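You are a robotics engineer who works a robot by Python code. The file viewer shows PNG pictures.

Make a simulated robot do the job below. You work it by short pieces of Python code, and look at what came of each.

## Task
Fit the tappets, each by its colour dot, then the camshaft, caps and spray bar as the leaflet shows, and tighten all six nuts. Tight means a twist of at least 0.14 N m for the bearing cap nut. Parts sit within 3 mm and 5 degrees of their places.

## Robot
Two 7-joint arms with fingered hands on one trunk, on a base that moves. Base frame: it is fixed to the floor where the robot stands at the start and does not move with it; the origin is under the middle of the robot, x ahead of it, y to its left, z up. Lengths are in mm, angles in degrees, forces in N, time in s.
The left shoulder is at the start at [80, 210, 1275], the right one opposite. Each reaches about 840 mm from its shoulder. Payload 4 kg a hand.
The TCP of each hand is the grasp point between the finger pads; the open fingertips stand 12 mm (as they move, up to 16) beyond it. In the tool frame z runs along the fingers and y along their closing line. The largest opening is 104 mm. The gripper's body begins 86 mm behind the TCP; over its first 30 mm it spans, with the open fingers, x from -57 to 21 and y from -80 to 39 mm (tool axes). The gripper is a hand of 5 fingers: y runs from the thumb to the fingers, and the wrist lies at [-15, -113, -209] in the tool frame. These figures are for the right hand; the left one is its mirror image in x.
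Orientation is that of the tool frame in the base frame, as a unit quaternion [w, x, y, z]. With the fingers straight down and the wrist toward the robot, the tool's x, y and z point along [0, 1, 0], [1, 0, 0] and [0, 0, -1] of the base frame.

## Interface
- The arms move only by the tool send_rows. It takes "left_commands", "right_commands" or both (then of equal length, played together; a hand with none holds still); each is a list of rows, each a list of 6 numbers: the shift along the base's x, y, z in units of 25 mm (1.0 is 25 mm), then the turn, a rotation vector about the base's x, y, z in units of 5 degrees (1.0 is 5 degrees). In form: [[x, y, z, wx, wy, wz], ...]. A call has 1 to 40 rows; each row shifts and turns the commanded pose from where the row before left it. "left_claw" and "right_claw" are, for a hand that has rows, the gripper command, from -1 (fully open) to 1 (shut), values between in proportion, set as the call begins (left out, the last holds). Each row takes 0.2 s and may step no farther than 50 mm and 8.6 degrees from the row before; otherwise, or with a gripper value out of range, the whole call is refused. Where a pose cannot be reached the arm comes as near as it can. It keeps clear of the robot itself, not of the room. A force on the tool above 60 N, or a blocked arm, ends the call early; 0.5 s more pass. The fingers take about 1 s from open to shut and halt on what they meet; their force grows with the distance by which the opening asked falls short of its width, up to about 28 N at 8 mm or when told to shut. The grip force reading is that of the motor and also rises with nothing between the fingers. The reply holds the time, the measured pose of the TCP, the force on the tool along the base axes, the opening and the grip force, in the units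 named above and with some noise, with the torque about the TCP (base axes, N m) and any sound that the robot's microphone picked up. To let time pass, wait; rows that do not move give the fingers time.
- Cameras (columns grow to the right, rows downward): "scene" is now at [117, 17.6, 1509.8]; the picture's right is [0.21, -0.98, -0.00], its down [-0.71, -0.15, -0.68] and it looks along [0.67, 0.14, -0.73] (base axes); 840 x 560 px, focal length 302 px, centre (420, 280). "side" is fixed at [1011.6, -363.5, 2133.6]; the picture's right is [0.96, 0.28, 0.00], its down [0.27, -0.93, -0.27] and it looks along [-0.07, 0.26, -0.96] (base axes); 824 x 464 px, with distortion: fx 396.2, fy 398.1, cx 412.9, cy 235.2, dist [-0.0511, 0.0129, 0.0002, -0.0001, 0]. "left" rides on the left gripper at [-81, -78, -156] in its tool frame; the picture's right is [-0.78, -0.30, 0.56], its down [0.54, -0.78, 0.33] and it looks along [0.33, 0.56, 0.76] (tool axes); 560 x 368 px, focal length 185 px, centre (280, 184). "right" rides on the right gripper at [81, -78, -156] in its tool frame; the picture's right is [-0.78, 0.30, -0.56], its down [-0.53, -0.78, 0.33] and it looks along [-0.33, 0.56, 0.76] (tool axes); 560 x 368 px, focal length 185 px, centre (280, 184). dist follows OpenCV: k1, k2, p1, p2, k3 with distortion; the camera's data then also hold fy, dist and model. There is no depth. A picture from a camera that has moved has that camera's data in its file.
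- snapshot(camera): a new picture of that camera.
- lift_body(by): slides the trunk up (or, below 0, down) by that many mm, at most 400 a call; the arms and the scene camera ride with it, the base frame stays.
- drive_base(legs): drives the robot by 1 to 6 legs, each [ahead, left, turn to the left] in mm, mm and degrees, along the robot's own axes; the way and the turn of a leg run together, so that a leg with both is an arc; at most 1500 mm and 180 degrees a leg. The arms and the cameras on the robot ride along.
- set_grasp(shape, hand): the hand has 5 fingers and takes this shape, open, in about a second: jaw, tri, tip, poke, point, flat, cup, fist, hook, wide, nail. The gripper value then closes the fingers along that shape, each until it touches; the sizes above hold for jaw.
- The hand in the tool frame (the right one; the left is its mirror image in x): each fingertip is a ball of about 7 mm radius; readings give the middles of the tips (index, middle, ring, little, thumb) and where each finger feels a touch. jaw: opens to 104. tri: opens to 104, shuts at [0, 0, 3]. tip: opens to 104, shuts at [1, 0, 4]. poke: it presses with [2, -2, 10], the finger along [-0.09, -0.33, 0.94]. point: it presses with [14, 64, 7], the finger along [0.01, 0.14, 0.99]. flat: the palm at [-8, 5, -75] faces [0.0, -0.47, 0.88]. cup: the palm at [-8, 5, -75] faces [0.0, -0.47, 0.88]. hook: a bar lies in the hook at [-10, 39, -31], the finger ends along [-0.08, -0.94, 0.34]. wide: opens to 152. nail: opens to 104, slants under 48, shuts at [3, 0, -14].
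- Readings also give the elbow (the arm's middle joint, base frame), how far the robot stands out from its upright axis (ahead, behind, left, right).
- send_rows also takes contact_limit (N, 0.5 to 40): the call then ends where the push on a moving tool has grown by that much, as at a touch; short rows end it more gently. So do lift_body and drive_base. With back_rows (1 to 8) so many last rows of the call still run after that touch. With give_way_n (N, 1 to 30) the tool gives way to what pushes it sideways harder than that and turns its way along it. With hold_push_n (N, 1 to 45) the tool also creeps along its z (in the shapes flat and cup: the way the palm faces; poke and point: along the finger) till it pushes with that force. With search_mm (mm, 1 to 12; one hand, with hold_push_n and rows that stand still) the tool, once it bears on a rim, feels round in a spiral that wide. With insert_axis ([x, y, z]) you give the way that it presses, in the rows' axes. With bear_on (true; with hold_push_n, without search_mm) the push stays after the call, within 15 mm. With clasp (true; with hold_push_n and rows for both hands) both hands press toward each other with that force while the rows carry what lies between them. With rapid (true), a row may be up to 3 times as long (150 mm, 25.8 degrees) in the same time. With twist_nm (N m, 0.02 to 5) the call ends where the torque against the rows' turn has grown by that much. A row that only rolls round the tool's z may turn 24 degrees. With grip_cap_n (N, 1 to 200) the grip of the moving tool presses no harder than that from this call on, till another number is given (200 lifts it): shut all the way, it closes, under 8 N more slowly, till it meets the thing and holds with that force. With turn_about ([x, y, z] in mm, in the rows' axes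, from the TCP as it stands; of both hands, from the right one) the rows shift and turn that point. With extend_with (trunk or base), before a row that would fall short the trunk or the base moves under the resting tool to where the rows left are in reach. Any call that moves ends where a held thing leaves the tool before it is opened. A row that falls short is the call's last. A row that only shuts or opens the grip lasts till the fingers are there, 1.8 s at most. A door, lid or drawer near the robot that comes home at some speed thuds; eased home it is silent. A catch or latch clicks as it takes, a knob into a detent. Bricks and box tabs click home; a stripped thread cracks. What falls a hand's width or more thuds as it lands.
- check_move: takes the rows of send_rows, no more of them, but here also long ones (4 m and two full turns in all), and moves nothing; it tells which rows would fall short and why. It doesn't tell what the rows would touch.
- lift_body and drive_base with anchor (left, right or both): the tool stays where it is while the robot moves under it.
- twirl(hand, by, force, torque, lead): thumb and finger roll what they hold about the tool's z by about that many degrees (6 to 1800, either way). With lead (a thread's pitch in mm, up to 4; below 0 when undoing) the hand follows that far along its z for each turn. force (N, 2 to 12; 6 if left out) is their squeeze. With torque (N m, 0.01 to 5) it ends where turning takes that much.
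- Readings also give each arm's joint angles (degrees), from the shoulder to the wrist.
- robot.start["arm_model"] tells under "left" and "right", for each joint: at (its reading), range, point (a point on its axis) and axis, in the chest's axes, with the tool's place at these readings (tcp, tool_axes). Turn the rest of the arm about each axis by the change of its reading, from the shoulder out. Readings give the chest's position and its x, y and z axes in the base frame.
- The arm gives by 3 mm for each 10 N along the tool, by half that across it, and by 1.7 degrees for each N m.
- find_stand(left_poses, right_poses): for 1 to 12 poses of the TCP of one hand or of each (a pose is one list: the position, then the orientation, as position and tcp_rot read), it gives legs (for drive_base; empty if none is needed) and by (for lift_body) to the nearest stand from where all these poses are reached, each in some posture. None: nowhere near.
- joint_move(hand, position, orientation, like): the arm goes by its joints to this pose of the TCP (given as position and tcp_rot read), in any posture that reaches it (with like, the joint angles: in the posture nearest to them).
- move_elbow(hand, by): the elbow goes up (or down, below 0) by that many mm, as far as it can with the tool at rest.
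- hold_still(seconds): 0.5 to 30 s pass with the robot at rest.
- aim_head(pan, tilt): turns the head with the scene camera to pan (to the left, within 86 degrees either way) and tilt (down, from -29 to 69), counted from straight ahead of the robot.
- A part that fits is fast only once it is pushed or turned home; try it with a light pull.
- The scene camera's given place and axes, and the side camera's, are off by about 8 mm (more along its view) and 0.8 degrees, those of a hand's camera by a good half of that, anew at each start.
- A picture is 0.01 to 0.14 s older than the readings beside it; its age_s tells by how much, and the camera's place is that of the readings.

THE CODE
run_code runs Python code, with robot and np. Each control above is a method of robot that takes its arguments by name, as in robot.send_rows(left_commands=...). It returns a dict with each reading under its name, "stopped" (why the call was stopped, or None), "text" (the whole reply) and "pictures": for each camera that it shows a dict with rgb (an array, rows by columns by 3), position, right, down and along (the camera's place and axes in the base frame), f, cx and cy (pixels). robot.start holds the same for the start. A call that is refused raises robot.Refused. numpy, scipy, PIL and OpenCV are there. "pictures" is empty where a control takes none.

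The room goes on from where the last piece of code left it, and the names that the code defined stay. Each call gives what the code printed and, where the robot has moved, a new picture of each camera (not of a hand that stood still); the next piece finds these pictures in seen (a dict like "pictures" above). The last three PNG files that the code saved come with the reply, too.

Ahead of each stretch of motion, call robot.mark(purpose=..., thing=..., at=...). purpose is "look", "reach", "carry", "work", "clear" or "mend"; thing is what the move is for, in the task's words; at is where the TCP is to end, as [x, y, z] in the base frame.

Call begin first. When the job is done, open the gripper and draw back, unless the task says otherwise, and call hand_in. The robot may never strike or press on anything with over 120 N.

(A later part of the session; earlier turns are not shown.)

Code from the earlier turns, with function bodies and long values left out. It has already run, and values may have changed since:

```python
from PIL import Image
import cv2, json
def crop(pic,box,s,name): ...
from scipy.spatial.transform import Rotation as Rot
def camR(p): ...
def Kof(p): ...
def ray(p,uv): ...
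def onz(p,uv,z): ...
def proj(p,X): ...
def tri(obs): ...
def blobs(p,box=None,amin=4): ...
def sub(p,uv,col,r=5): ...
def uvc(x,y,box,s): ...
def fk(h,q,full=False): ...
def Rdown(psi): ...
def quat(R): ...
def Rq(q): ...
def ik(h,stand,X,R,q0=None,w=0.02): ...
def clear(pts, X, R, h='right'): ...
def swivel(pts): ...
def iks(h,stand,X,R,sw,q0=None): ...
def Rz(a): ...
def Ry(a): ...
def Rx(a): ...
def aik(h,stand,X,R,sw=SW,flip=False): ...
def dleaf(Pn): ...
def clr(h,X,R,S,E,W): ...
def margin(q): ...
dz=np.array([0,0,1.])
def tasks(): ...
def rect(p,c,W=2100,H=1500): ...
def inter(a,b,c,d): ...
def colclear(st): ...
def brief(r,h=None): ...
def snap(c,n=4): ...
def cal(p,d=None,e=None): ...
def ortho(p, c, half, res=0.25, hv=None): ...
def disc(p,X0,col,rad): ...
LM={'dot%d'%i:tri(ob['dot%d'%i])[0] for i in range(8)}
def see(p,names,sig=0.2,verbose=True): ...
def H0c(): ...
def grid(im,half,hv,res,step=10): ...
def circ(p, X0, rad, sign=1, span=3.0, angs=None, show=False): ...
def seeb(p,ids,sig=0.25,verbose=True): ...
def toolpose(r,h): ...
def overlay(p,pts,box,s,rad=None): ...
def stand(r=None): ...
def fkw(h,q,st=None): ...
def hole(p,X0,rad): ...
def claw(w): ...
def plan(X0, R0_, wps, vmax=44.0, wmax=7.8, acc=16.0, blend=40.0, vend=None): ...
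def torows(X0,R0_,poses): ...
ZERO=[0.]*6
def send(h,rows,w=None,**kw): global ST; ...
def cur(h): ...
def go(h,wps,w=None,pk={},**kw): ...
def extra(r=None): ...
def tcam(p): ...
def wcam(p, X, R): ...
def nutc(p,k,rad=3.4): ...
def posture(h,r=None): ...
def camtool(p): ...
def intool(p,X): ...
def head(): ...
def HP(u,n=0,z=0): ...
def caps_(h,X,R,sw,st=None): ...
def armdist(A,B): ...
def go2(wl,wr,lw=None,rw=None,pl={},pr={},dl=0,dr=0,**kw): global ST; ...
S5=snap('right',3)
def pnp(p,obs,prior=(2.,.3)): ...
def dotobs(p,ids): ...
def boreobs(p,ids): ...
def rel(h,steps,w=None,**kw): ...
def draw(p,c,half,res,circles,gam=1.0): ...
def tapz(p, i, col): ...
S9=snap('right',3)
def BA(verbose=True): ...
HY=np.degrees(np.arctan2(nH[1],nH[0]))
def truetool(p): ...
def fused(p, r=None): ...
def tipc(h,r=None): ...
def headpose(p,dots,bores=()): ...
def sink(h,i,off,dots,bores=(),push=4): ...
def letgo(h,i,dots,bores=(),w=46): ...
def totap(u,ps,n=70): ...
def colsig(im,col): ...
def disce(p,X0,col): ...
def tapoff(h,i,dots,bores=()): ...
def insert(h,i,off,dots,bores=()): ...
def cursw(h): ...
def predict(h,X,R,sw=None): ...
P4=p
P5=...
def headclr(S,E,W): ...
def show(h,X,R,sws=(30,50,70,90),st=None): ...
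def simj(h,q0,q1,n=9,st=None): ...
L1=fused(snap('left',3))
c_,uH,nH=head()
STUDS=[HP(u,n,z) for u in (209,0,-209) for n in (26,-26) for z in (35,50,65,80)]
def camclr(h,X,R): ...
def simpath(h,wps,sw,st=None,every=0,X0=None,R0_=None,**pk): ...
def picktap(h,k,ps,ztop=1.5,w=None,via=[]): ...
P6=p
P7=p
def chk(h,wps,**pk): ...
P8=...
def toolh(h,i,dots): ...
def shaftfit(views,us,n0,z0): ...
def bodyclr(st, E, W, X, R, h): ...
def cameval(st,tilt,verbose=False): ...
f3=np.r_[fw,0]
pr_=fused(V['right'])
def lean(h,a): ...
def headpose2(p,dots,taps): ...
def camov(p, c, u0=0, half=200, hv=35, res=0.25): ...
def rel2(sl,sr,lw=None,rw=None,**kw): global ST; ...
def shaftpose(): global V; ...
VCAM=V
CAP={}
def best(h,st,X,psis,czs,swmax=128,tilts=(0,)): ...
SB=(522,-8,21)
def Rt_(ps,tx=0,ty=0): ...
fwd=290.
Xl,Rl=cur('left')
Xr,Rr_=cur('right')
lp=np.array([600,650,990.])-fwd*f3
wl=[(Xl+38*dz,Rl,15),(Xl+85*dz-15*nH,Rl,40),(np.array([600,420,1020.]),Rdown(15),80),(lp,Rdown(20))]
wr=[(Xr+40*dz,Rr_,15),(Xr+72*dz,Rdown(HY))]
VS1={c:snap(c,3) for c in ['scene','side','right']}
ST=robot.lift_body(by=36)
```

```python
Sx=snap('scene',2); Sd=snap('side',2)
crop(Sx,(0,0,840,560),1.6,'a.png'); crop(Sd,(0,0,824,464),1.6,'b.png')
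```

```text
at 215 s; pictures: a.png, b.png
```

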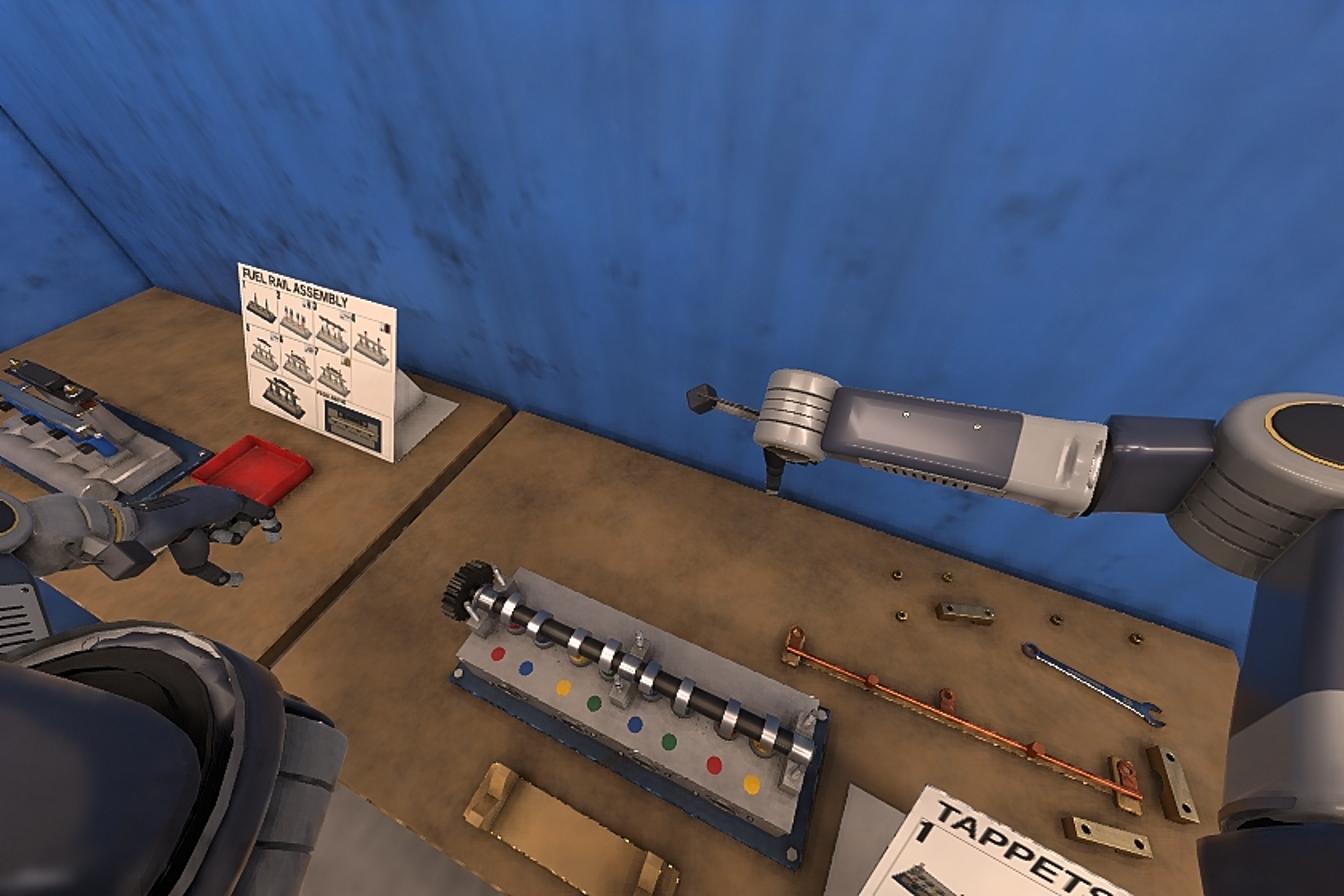

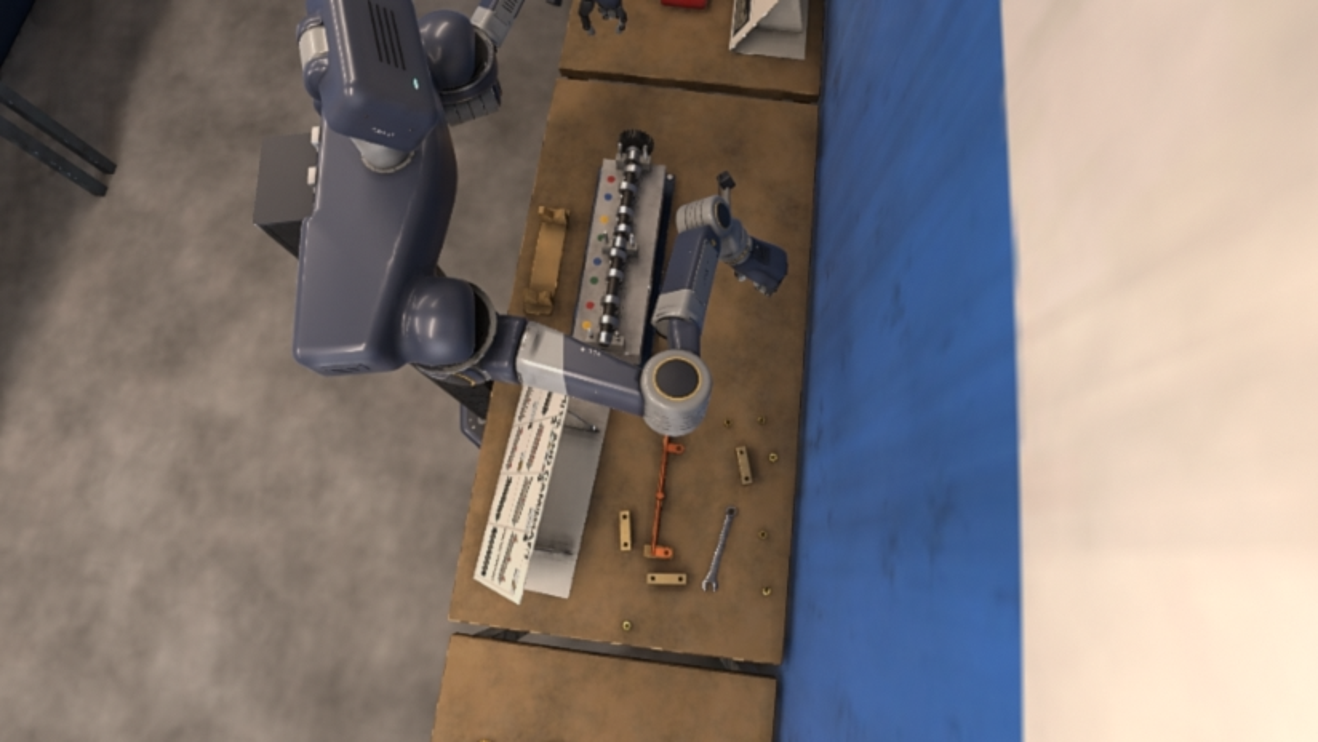

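```python
views={k:v for k,v in globals().items() if isinstance(v,dict) and 'rgb' in v}
for k,v in views.items(): print(k,v.get('cam'),np.round(v['position']).astype(int),np.round(v['along'],2),'eps' in v)
import os; print(sorted(os.listdir('.')))
```

```text
sdp side [1012 -364 2134] [-0.07  0.26 -0.96] True
scp scene [ 117   18 1510] [ 0.67  0.14 -0.73] True
ps_ scene [ 614   50 1513] [ 0.58  0.37 -0.73] True
p right [ 528  102 1167] [ 0.61 -0.24 -0.76] True
S3 right [1148 -332 1000] [ 0.26 -0.59 -0.76] True
S4 right [1179 -277 1000] [ 0.27 -0.59 -0.76] True
S4e right [1179 -277 1000] [ 0.27 -0.59 -0.76] True
G4 right [1180 -280 1001] [ 0.27 -0.59 -0.76] False
S5 right [ 638  288 1103] [ 0.64  0.1  -0.76] True
q0 right [ 634  288 1108] [ 0.64  0.1  -0.76] True
pp right [1179 -280 1001] [ 0.27 -0.59 -0.76] True
S6 right [ 639  288 1084] [ 0.64  0.1  -0.76] True
S7 right [ 637  289 1082] [ 0.64  0.1  -0.76] True
S8 right [ 638  289 1071] [ 0.64  0.1  -0.76] True
S9 right [ 637  289 1073] [ 0.64  0.1  -0.76] True
T1 right [1161  -95 1037] [ 0.36 -0.54 -0.76] False
T2 right [1199 -350 1038] [ 0.33 -0.55 -0.76] False
T3 right [1168 -389 1044] [-0.24 -0.61 -0.76] False
TS3 scene [ 614   49 1508] [ 0.58  0.37 -0.73] False
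P4 right [ 684  254 1090] [ 0.58 -0.28 -0.76] True
T4 right [1005  -36 1036] [ 0.45 -0.47 -0.76] True
TS4 scene [ 614   49 1509] [ 0.58  0.37 -0.73] False
P5 right [ 669  178 1092] [ 0.64 -0.07 -0.76] True
L1 left [ 816   -5 1061] [ 0.35 -0.54 -0.76] True
TS5 scene [ 615   48 1512] [ 0.58  0.37 -0.73] False
p_ right [ 669  178 1092] [ 0.64 -0.07 -0.76] True
P6 left [ 676   37 1095] [ 0.65  0.07 -0.76] True
P7 left [ 710  -46 1092] [ 0.55  0.34 -0.76] True
P8 left [ 696  142 1095] [ 0.48  0.45 -0.76] True
pr_ right [ 787  199 1167] [ 0.6  -0.24 -0.76] True
p2 right [ 787  199 1167] [ 0.6  -0.24 -0.76] True
Sx scene [ 624   56 1549] [ 0.57  0.37 -0.73] False
Sd side [1012 -364 2134] [-0.07  0.26 -0.96] False
['.link', '.mark', '.new', '.shown', 'a.png', 'b.png', 'c.png', 'now.json', 'pics', 'printed.txt']
at 215 s; pictures: none, as the robot has not moved
```

```python
Sx=snap('scene',6)
Sx['eps']=np.zeros(6)
for it in range(2): print(pnp(Sx,dotobs(Sx,range(8)),(3,.5)))
crop(Sx,(260,340,540,550),4.5,'a.png')
SP={'Lr':(209,26.5),'Lf':(209,-26.5),'Mr':(0,26.5),'Mf':(0,-26.5),'Rr':(-209,26.5),'Rf':(-209,-26.5)}
VV={'S5':S5,'S9':S9,'P4':P4,'P5':P5,'P6':P6,'P7':P7,'P8':P8,'L1':L1,'Sx':Sx,'pr':pr_}
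for k,p in VV.items():
    print(k,{s:np.round(proj(cal(p),HP(*v,79))[0]).astype(int).tolist() for s,v in SP.items()})
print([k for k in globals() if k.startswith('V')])
```

```text
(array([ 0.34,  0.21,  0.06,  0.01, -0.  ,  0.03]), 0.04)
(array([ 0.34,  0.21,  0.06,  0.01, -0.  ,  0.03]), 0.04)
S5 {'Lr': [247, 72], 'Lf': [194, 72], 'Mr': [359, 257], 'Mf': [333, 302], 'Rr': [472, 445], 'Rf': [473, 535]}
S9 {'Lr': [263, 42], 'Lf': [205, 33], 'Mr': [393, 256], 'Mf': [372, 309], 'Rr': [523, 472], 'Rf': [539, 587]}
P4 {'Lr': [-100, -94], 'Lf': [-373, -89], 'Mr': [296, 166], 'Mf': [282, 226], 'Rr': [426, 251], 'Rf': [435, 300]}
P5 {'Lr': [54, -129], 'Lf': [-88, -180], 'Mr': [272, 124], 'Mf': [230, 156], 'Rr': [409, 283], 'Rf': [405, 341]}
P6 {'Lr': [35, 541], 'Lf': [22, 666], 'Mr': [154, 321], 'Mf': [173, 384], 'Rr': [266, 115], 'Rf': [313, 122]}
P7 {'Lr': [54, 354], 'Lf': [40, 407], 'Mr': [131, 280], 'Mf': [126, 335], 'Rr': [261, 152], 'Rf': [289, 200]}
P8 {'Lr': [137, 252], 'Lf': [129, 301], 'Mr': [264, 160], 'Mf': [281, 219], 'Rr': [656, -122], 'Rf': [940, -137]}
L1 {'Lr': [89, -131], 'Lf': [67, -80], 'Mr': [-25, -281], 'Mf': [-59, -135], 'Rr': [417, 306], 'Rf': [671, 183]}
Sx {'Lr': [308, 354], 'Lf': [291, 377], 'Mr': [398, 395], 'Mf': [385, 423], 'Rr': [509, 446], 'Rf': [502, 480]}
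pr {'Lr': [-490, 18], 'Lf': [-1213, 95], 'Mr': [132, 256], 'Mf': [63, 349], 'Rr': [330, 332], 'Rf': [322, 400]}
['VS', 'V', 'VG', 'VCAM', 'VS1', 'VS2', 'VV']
at 215 s; pictures: a.png
```

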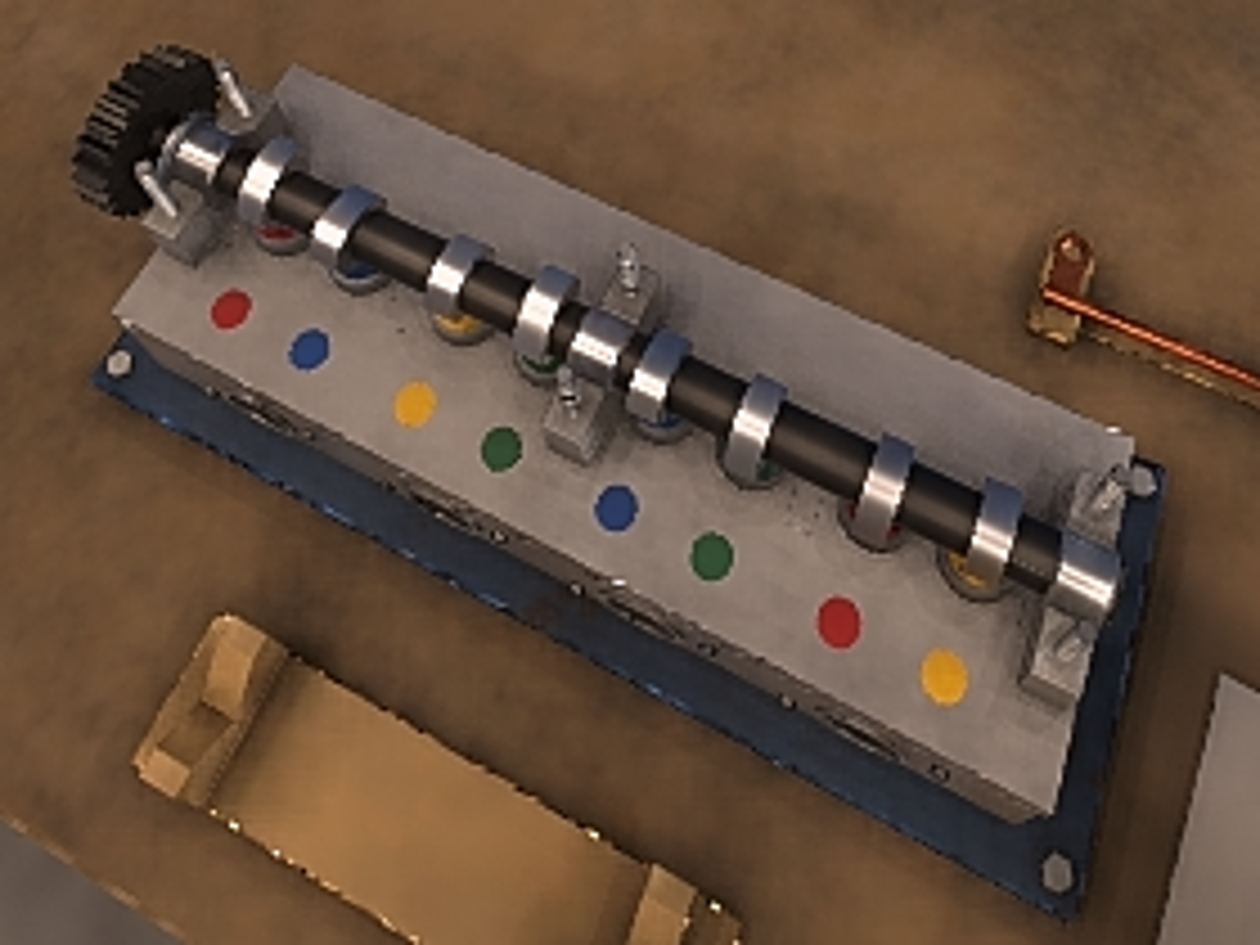

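```python
def ring(C,r,ax1=None,ax2=None,n=32):
    ax1=uH if ax1 is None else ax1; ax2=nH if ax2 is None else ax2
    t=np.linspace(0,2*np.pi,n+1); return np.array(C)+r*(np.cos(t)[:,None]*ax1+np.sin(t)[:,None]*ax2)
def tile(p,Xc,half,s,lines=(),gam=1.0,label=None,uvc=None):
    q=cal(p); c=np.round(proj(q,Xc)[0] if uvc is None else uvc).astype(int); x0,y0=c[0]-half,c[1]-half
    im=np.array(Image.fromarray(p['rgb']).crop((x0,y0,x0+2*half,y0+2*half)).resize((2*half*s,2*half*s),Image.BICUBIC))
    im=np.ascontiguousarray((255*(im/255.)**gam).astype(np.uint8))
    for L in lines:
        col=(0,255,0)
        if isinstance(L,tuple): L,col=L
        uv=(proj(q,np.array(L))-[x0,y0]+0.5)*s-0.5
        cv2.polylines(im,[np.round(uv*16).astype(np.int32)],False,col,1,cv2.LINE_AA,4)
    if label: cv2.putText(im,label+' %d,%d'%(x0,y0),(3,14),0,0.5,(255,255,0),1)
    return im
def mont(ts,nc,name):
    h,w=ts[0].shape[:2]; ts=list(ts)+[np.zeros_like(ts[0])]*((-len(ts))%nc)
    Image.fromarray(np.vstack([np.hstack(ts[i:i+nc]) for i in range(0,len(ts),nc)])).save(name)
def studl(u,n,top=79,bot=34): return [ring(HP(u,n,top),4),ring(HP(u,n,bot),4)]
ts=[]
for k,s in [('S5','Lr'),('S5','Lf'),('S9','Lr'),('S9','Lf'),('P4','Mr'),('P4','Mf'),('P5','Mr'),('P5','Mf'),('P8','Mr'),('P8','Mf'),('P6','Rr'),('P6','Rf'),('P7','Rr'),('P7','Rf'),('L1','Rr'),('S9','Mr')]:
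    ts.append(tile(VV[k],HP(*SP[s],60),28,6,studl(*SP[s]),0.8,k+s))
mont(ts,4,'a.png')
print(type(VCAM),type(VS1),[ (k,type(v)) for k,v in VS1.items()] if isinstance(VS1,dict) else len(VS1))
```

```text
<class 'dict'> <class 'dict'> [('scene', <class 'dict'>), ('side', <class 'dict'>), ('right', <class 'dict'>)]
at 215 s; pictures: a.png
```

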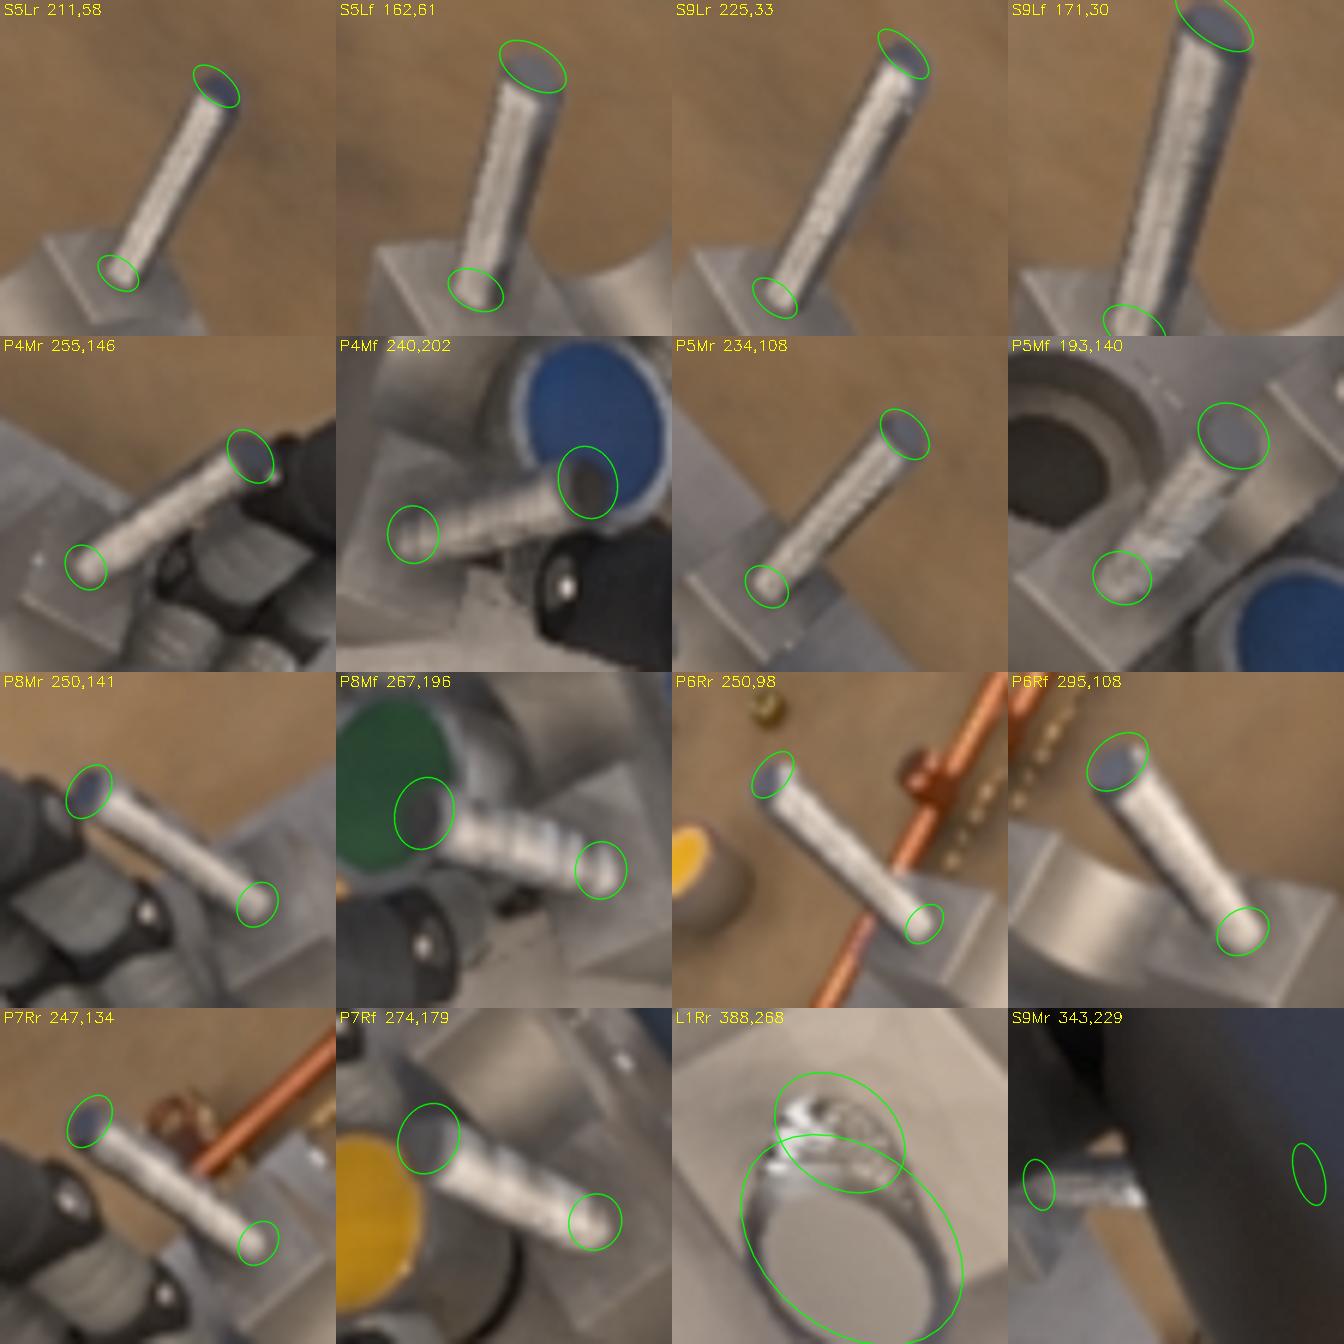

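```python
def tp(x0,y0,px,py,s=6): return (x0+(px+.5)/s-.5,y0+(py+.5)/s-.5)
def unz(X): v=np.array(X)-HP(0,0,0); return np.round([v@uH,v@nH,v[2]],2)
O={'Lr':[(S5,tp(211,58,217,87)),(S9,tp(225,33,230,55))],'Lf':[(S5,tp(162,61,196,70)),(S9,tp(171,30,207,22))],
'Mr':[(P4,tp(255,146,252,121)),(P5,tp(234,108,233,99)),(P8,tp(250,141,89,120))],'Mf':[(P4,tp(240,202,252,149)),(P5,tp(193,140,226,103)),(P8,tp(267,196,88,143))],
'Rr':[(P6,tp(250,98,100,105)),(P7,tp(247,134,90,116)),(L1,tp(388,268,176,257))],'Rf':[(P6,tp(295,108,108,93)),(P7,tp(274,179,92,133))]}
for k,o in O.items():
    X,res=tri([(cal(p),uv) for p,uv in o]); print(k,unz(X),res,[unz(onz(cal(p),uv,HP(0,0,79)[2]))[:2].tolist() for p,uv in o])
c,a=CAP['C3']; R3=Rt_(a,0,-6)
wps=[([1075,20,985],Rt_(60,0,-3),80),([c[0],c[1],925],R3,30),([c[0],c[1],880],R3)]
simpath('right',wps,99,every=2); chk('right',wps)
show('right',[c[0],c[1],841],R3,(90,100,110,120))
show('right',HP(-209,0,56),Rt_(HY,0,-6),(90,100,110,120))
show('right',HP(-209,0,110),Rt_(HY,0,-6),(90,100,110,120))
```

```text
Lr [209.52  27.25  78.29] [[-0.1, -0.1], [0.1, 0.1]] [[208.76, 26.5], [208.72, 26.04]]
Lf [207.58 -27.53  79.84] [[0.1, 0.0], [-0.1, -0.0]] [[208.4, -26.96], [208.63, -26.67]]
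Mr [-0.16 26.21 79.17] [[-0.1, 0.1], [0.0, -0.0], [-0.0, -0.1]] [[-0.29, 26.48], [-0.16, 26.38], [-0.07, 26.29]]
Mf [ -0.17 -26.86  79.06] [[0.1, 0.0], [-0.2, -0.2], [0.2, -0.0]] [[-0.12, -26.86], [-0.33, -26.82], [-0.0, -26.8]]
Rr [-208.49   27.06   78.3 ] [[-0.2, 0.4], [-0.3, -0.1], [-0.7, -2.3]] [[-208.56, 26.19], [-208.89, 25.88], [-208.11, 27.21]]
Rf [-208.69  -26.51   78.64] [[0.1, 0.0], [-0.1, -0.1]] [[-208.51, -26.7], [-208.85, -26.84]]
0 [1051  161 1042] unz [-92 280 137] stud 270 [  17   90 -103   88   52  -75   91] [165 252  34  75 252 247]
2 [1057  127 1028] unz [-126  280  123] stud 267 [  27   88 -105   94   49  -65   79] [163 219  36  65 233 232]
4 [1064   84 1011] unz [-169  280  106] stud 257 [  40   87 -107   98   50  -51   59] [159 196  37  51 222 215]
6 [1072   42  994] unz [-213  281   89] stud 255 [  50   85 -109   97   62  -38   29] [153 172  38  38 231 184]
8 [1082   -2  977] unz [-257  285   73] stud 263 [  57   83 -110   91   88  -33  -14] [145 152  37  33 258 184]
10 [1096  -46  961] unz [-303  291   57] stud 281 [  61   81 -110   81  113  -40  -57] [135 167  37  40 297 217]
12 [1110  -90  946] unz [-349  298   41] stud 306 [  60   79 -108   68  126  -54  -86] [126 192  38  54 318 271]
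14 [1124 -134  930] unz [-394  305   25] stud 335 [  57   76 -107   52  129  -70 -109] [118 225  35  70 316 334]
16 [1128 -147  887] unz [-408  307  -18] stud 344 [  52   71 -107   41  129  -73 -119] [101 240  35  73 309 345]
17 [1128 -147  880] unz [-408  307  -25] stud 344 [  52   70 -107   39  129  -73 -120] [ 98 241  35  73 308 344]
rows 18 min arm,hand,margin,|q6|,head,cam [ 98. 152.  34.  33. 222. 179.]
every row is in reach
   sw 90 [  48   63  -98   30  120  -75 -124] E [ 907 -307 1182] arm 70 hand 251 head 292 marg 28
   sw 100 [  47   66 -107   30  130  -73 -126] E [ 915 -307 1198] arm 84 hand 251 head 297 marg 28
   sw 110 [  46   68 -116   30  141  -71 -128] E [ 923 -304 1212] arm 98 hand 251 head 301 marg 23
   sw 120 [  45   71 -126   30  151  -70 -130] E [ 931 -298 1226] arm 110 hand 251 head 304 marg 13
   sw 90 [   5   74 -129  131   37 -108  148] E [ 958 -100 1242] arm 58 hand 22 head 141 marg 7
   sw 100 [  -1   81 -132  131   43 -103  155] E [ 955  -67 1278] arm 72 hand 22 head 143 marg 12
   sw 110 [  -8   87 -136  131   48  -96  161] E [ 944  -35 1314] arm 83 hand 22 head 143 marg 11
   sw 120 [ -14   93 -140  131   52  -89  167] E [ 924   -5 1346] arm 92 hand 22 head 143 marg 5
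   sw 90 [   5   80 -118  137   48 -114  146] E [ 964 -101 1269] arm 101 hand 23 head 189 marg 1
   sw 100 [   0   88 -121  137   54 -107  152] E [ 960  -76 1313] arm 115 hand 23 head 193 marg 8
   sw 110 [  -5   96 -125  137   58  -99  158] E [ 948  -52 1355] arm 125 hand 23 head 193 marg 10
   sw 120 [ -11  103 -129  137   62  -91  162] E [ 928  -29 1394] arm 130 hand 23 head 193 marg 10
at 215 s; pictures: scene, side
```

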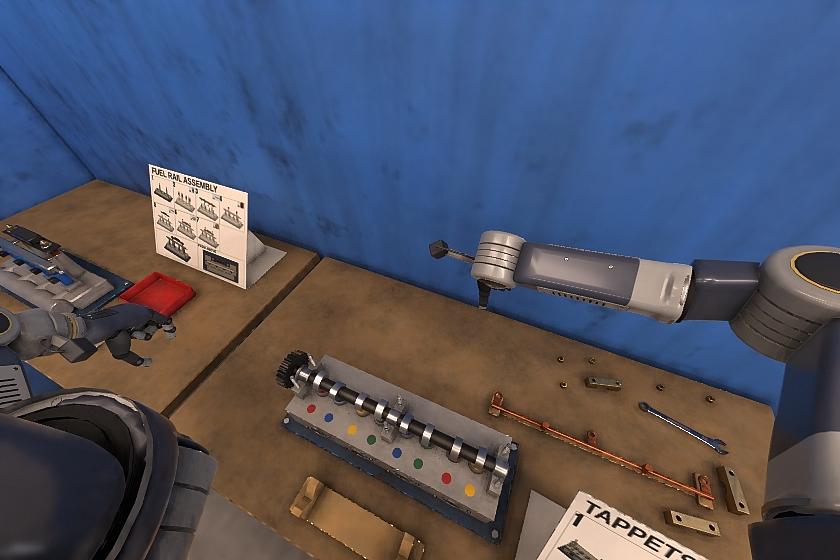

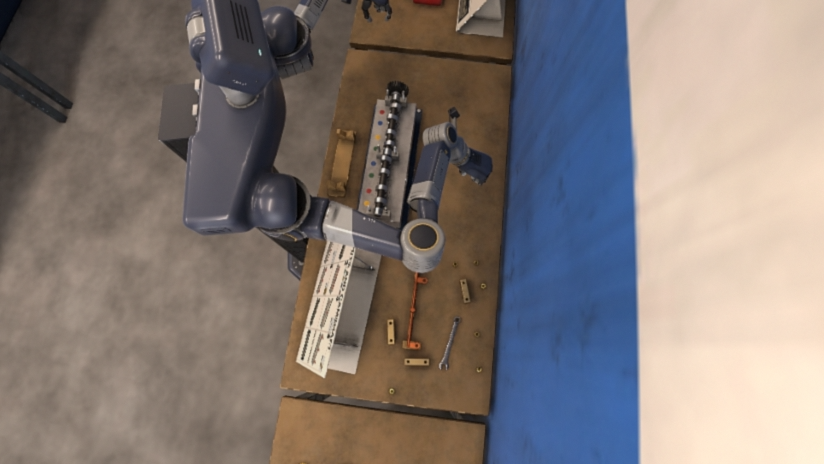

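```python
robot.mark(purpose='reach',thing='bearing cap',at=[float(c[0]),float(c[1]),841.])
go('right',wps,w=92,grip_cap_n=16)
extra(); print(cursw('right'))
K1=fused(snap('right',4)); crop(K1,(0,0,560,368),2.4,'a.png')
for k in ('C3a','C3b'): print(k,circ(K1,LM[k],4.5,1,2.5))
```

```text
right [1127.9, -149.2, 879.7] psi 115.6 z [0.092, 0.047, -0.995] F [-0.2, 0.5, 0.3] w 90.0 gf 0.1 q [52, 67, -98, 38, 120, -76, -119] elbow [902, -329, 1204]
t 219.1 stopped None base [523.1, -3.2, 21.5] cz 1316.8
{"right joints allow a turn about the tool's z of": [70.0, -60.0]}
89.94540629055831
C3a (array([271.68815229, 201.72296864]), np.float64(4.0426968084837736), array([1118.77327842, -122.0612267 ,  843.5       ]), np.float64(0.11060556055270965), np.int64(72))
C3b (array([255.74429607, 242.40686334]), np.float64(4.225493684769437), array([1141.63965048, -170.65847382,  843.5       ]), np.float64(0.09517959640645657), np.int64(72))
at 219 s; pictures: scene, right, side, a.png
```

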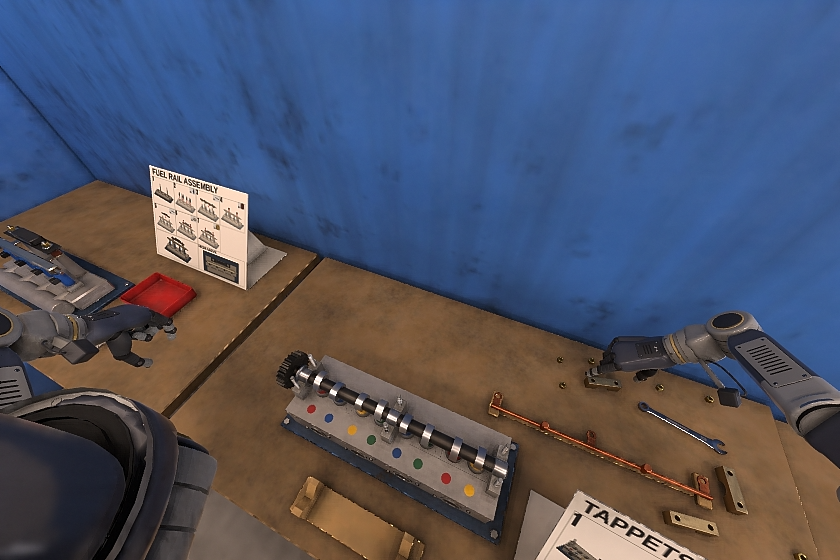

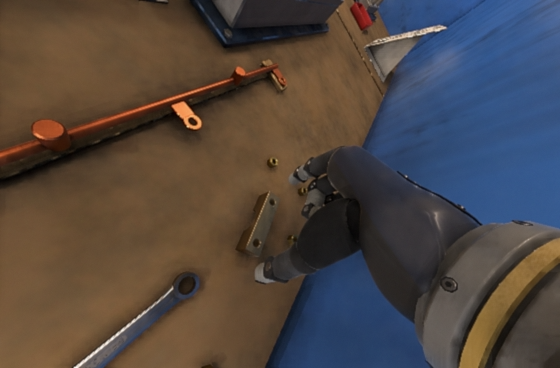

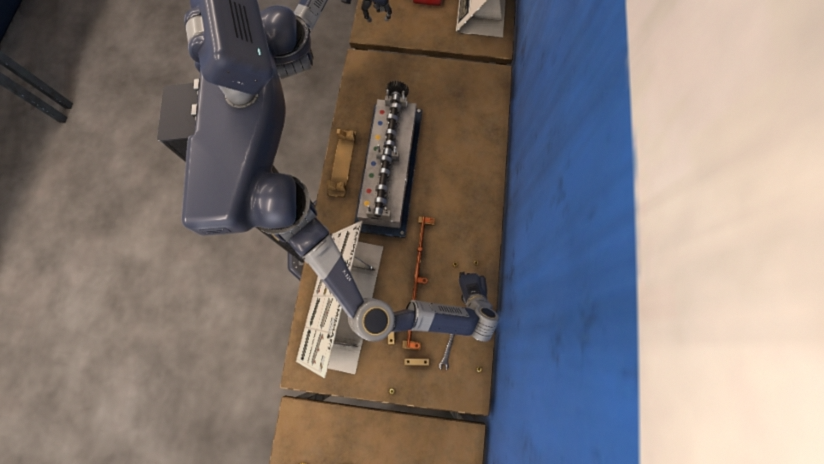

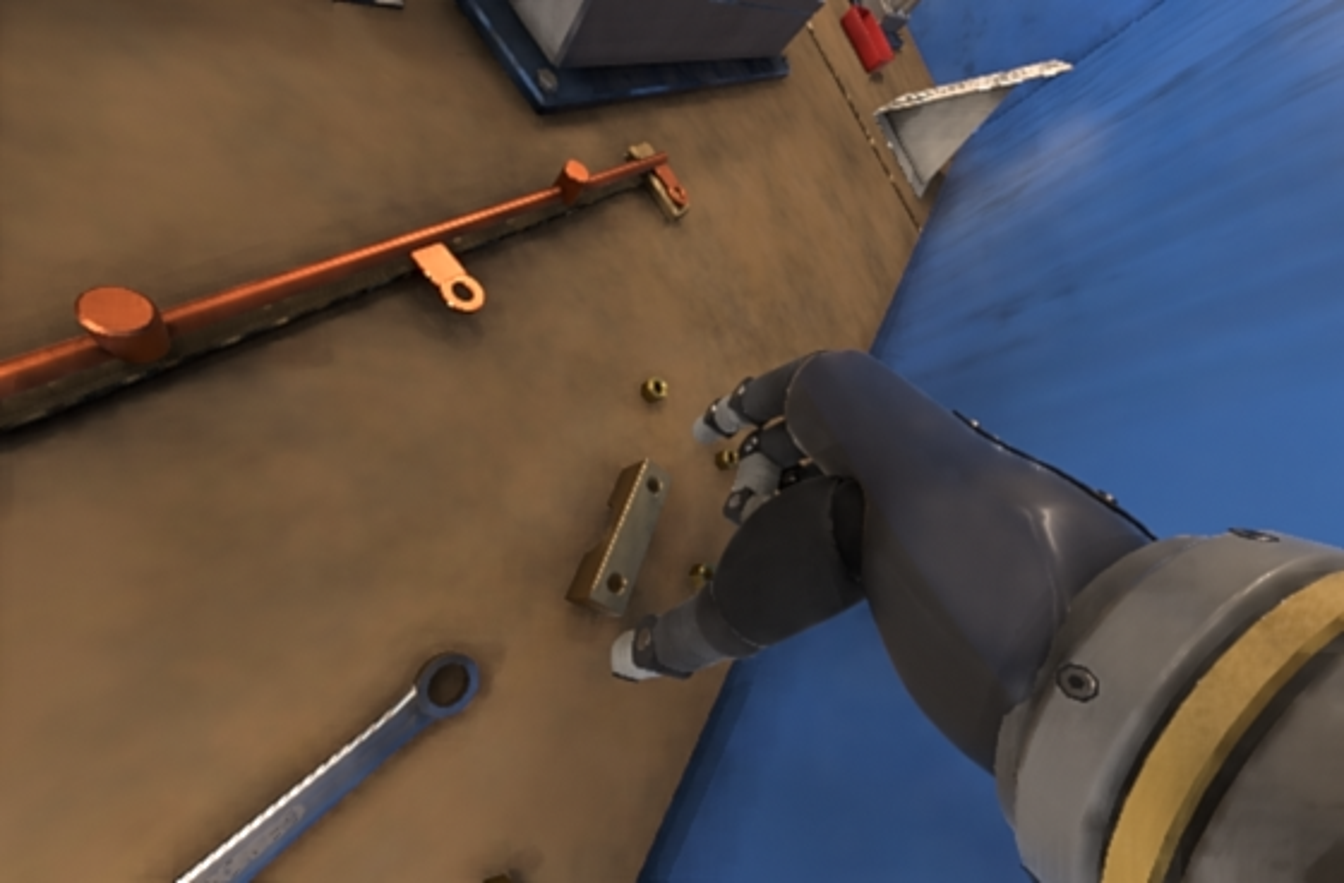

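```python
def capl(C,ang,Rm=None,L=76,W=20,H=24,sp=53.15):
    # C: centre of the top face
    if Rm is None: a=np.array([np.cos(np.radians(ang)),np.sin(np.radians(ang)),0]); b=np.array([-a[1],a[0],0]); z=np.array([0,0,1.])
    else: b,a,z=Rm
    C=np.array(C,float); cs=[C+sa*L/2*a+sb*W/2*b for sa,sb in [(1,1),(1,-1),(-1,-1),(-1,1),(1,1)]]
    out=[np.array(cs),(np.array(cs)-H*z,(255,0,255)),ring(C+sp/2*a,4.5,a,b),ring(C-sp/2*a,4.5,a,b)]
    return out
uvA=circ(K1,[1118.8,-122.1,843.5],4.2,1,2)[0]; uvB=circ(K1,[1141.6,-170.7,843.5],4.2,1,2)[0]
for z in (842,843.5,845.5):
    A_,B_=onz(cal(K1),uvA,z),onz(cal(K1),uvB,z); print(z,np.round((A_+B_)/2,1),round(np.linalg.norm(A_-B_),2),np.degrees(np.arctan2(*(A_-B_)[1::-1])))
z=843.5;A_,B_=onz(cal(K1),uvA,z),onz(cal(K1),uvB,z);Cc=(A_+B_)/2;an=np.degrees(np.arctan2(*(A_-B_)[1::-1]))
mont([tile(K1,Cc-[0,0,10],42,8,[],0.6),tile(K1,Cc-[0,0,10],42,8,capl(Cc,an),0.6)],2,'a.png')
print(camtool(K1)[0],ST['right_position'],truetool(K1)[0])
```

```text
842 [1130.7 -145.4  842. ] 54.16 115.19833007011023
843.5 [1130.2 -146.4  843.5] 53.72 115.19833007011036
845.5 [1129.6 -147.7  845.5] 53.12 115.19833007011039
[1129.3547741  -149.30315479  880.36335817] [1127.9, -149.2, 879.7] [1128.62738705 -149.2515774   880.03167908]
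at 219 s; pictures: a.png
```

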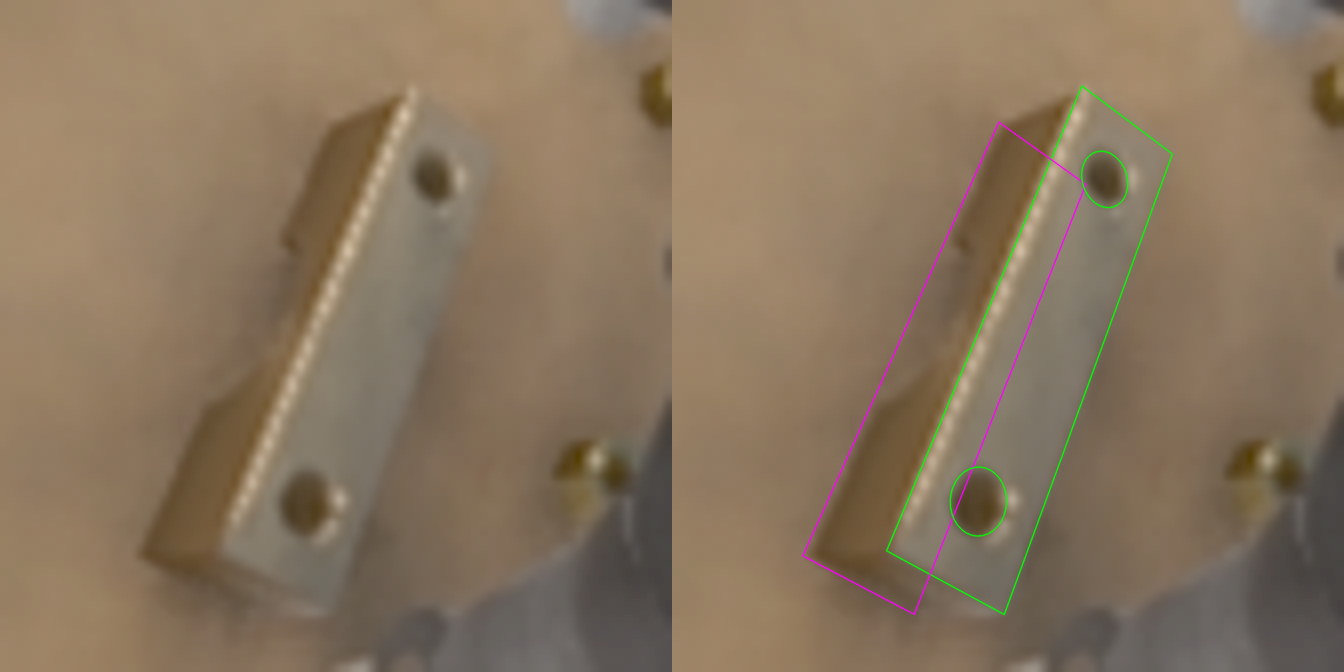

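```python
print(ST['text'][:2500]); print([k for k in ST.keys()])
```

```text
t: 219.1
left_position: [592.6, 651.2, 1022.9]
left_tcp_rot: [-0.001, 0.573, 0.82, 0.0]
left_force: [0.2, 0.0, 0.5]
left_wrist_torque: [0.0, -0.01, 0.0]
left_grip_width: 45.6
left_gripper_force: 0.0
left_shape: tip
left_fingertips: [[-0.3, 28.6, 3.8], [8.5, -3.2, -48.3], [25.3, -5.9, -54.6], [35.7, -8.5, -61.8], [-0.8, -29.8, 2.5]]
left_joint angles: [106.6, 46.1, -50.5, 84.5, 65.2, -87.8, -45.9]
left_elbow: [381.4, 374.0, 1096.6]
right_position: [1127.9, -149.2, 879.7]
right_tcp_rot: [0.05, -0.221, 0.974, 0.013]
right_force: [-0.2, 0.5, 0.3]
right_wrist_torque: [-0.03, 0.0, 0.0]
right_grip_width: 90.0
right_gripper_force: 0.1
right_shape: tip
right_fingertips: [[1.2, 52.1, 4.2], [-8.4, -3.6, -46.4], [-24.9, -6.1, -54.6], [-35.5, -9.2, -62.2], [0.0, -53.8, 2.6]]
right_joint angles: [51.8, 67.2, -98.3, 38.3, 120.2, -76.1, -119.1]
right_elbow: [902.1, -328.6, 1203.6]
right joints allow a turn about the tool's z of: [70.0, -60.0]
trunk travel left (down, up): [-690.0, 150.0]
robot x, y, heading: [523.1, -3.2, 21.5]
stands out: [564.0, 270.0, 654.0, 528.0]
chest position: [525.2, -2.7, 1316.8]
chest axes: [[0.9317, 0.3633, -0.0009], [-0.3633, 0.9317, -0.0001], [0.0008, 0.0004, 1.0]]
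head pan, tilt: [11.9, 46.7]
['stopped', 'text', 't', 'left_position', 'left_tcp_rot', 'left_force', 'left_wrist_torque', 'left_grip_width', 'left_gripper_force', 'left_shape', 'left_fingertips', 'left_joint angles', 'left_elbow', 'right_position', 'right_tcp_rot', 'right_force', 'right_wrist_torque', 'right_grip_width', 'right_gripper_force', 'right_shape', 'right_fingertips', 'right_joint angles', 'right_elbow', "right joints allow a turn about the tool's z of", 'trunk travel left (down, up)', 'robot x, y, heading', 'stands out', 'chest position', 'chest axes', 'head pan, tilt', 'pictures']
at 219 s; pictures: none, as the robot has not moved
```

```python
R3=Rt_(115.2,0,-6); Xg=np.array([1130.0,-146.8,838.4])-R3@np.array([.5,-.8,3.4])
Xn,Rn=truetool(K1); d=Xg-Xn; print(Xg,d)
dr=np.degrees(Rot.from_matrix(R3@Rn.T).as_rotvec()); print(dr)
rel('right',[[d[0]*.7,d[1]*.7,d[2]*.3,*(dr*.7)],[d[0]*.3,d[1]*.3,d[2]*.35,*(dr*.3)],[0,0,d[2]*.25],[0,0,d[2]*.1]]); brief(ST,'right')
G0=fused(snap('right',3))
if not ST['stopped'] and np.linalg.norm(ST['right_force'])<3:
    send('right',[ZERO],w=0,grip_cap_n=16); brief(ST,'right'); print(ST['right_fingertips'],[l for l in ST['text'].split('\n') if 'touch' in l])
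G1=fused(snap('right',3))
Cc=np.array([1130.0,-146.8,844.3])
mont([tile(G0,Cc-[0,0,10],56,6,capl(Cc,115.2),0.6),tile(G1,Cc-[0,0,10],56,6,capl(Cc,115.2),0.6)],2,'a.png')
```

```text
[1129.78773911 -146.01573553  841.83363868] [  1.16035206   3.23584187 -38.19804041]
[-0.06736296 -0.09526875 -0.32446797]
right [1128.0, -145.4, 844.0] psi 115.1 z [0.09, 0.045, -0.995] F [0.8, -0.1, 0.5] w 90.0 gf 0.0 q [48, 64, -99, 30, 122, -74, -124] elbow [908, -308, 1184]
t 220.6 stopped None base [523.1, -3.2, 21.5] cz 1317.8
right [1128.2, -145.5, 844.3] psi 115.1 z [0.09, 0.047, -0.995] F [1.0, 0.0, -1.2] w 72.0 gf 16.1 q [48, 64, -99, 30, 122, -74, -124] elbow [907, -309, 1186]
t 222.1 stopped None base [523.1, -3.2, 21.5] cz 1317.8
[[-0.3, 42.1, 3.6], [-8.7, -4.1, -52.6], [-24.8, -6.9, -61.1], [-34.7, -7.7, -66.7], [-0.1, -44.0, 2.3]] ['right_touch: [[-0.1, 36.6, 4.0], -, -, -, [0.1, -39.6, 3.1]]']
at 222 s; pictures: scene, right, side, a.png
```

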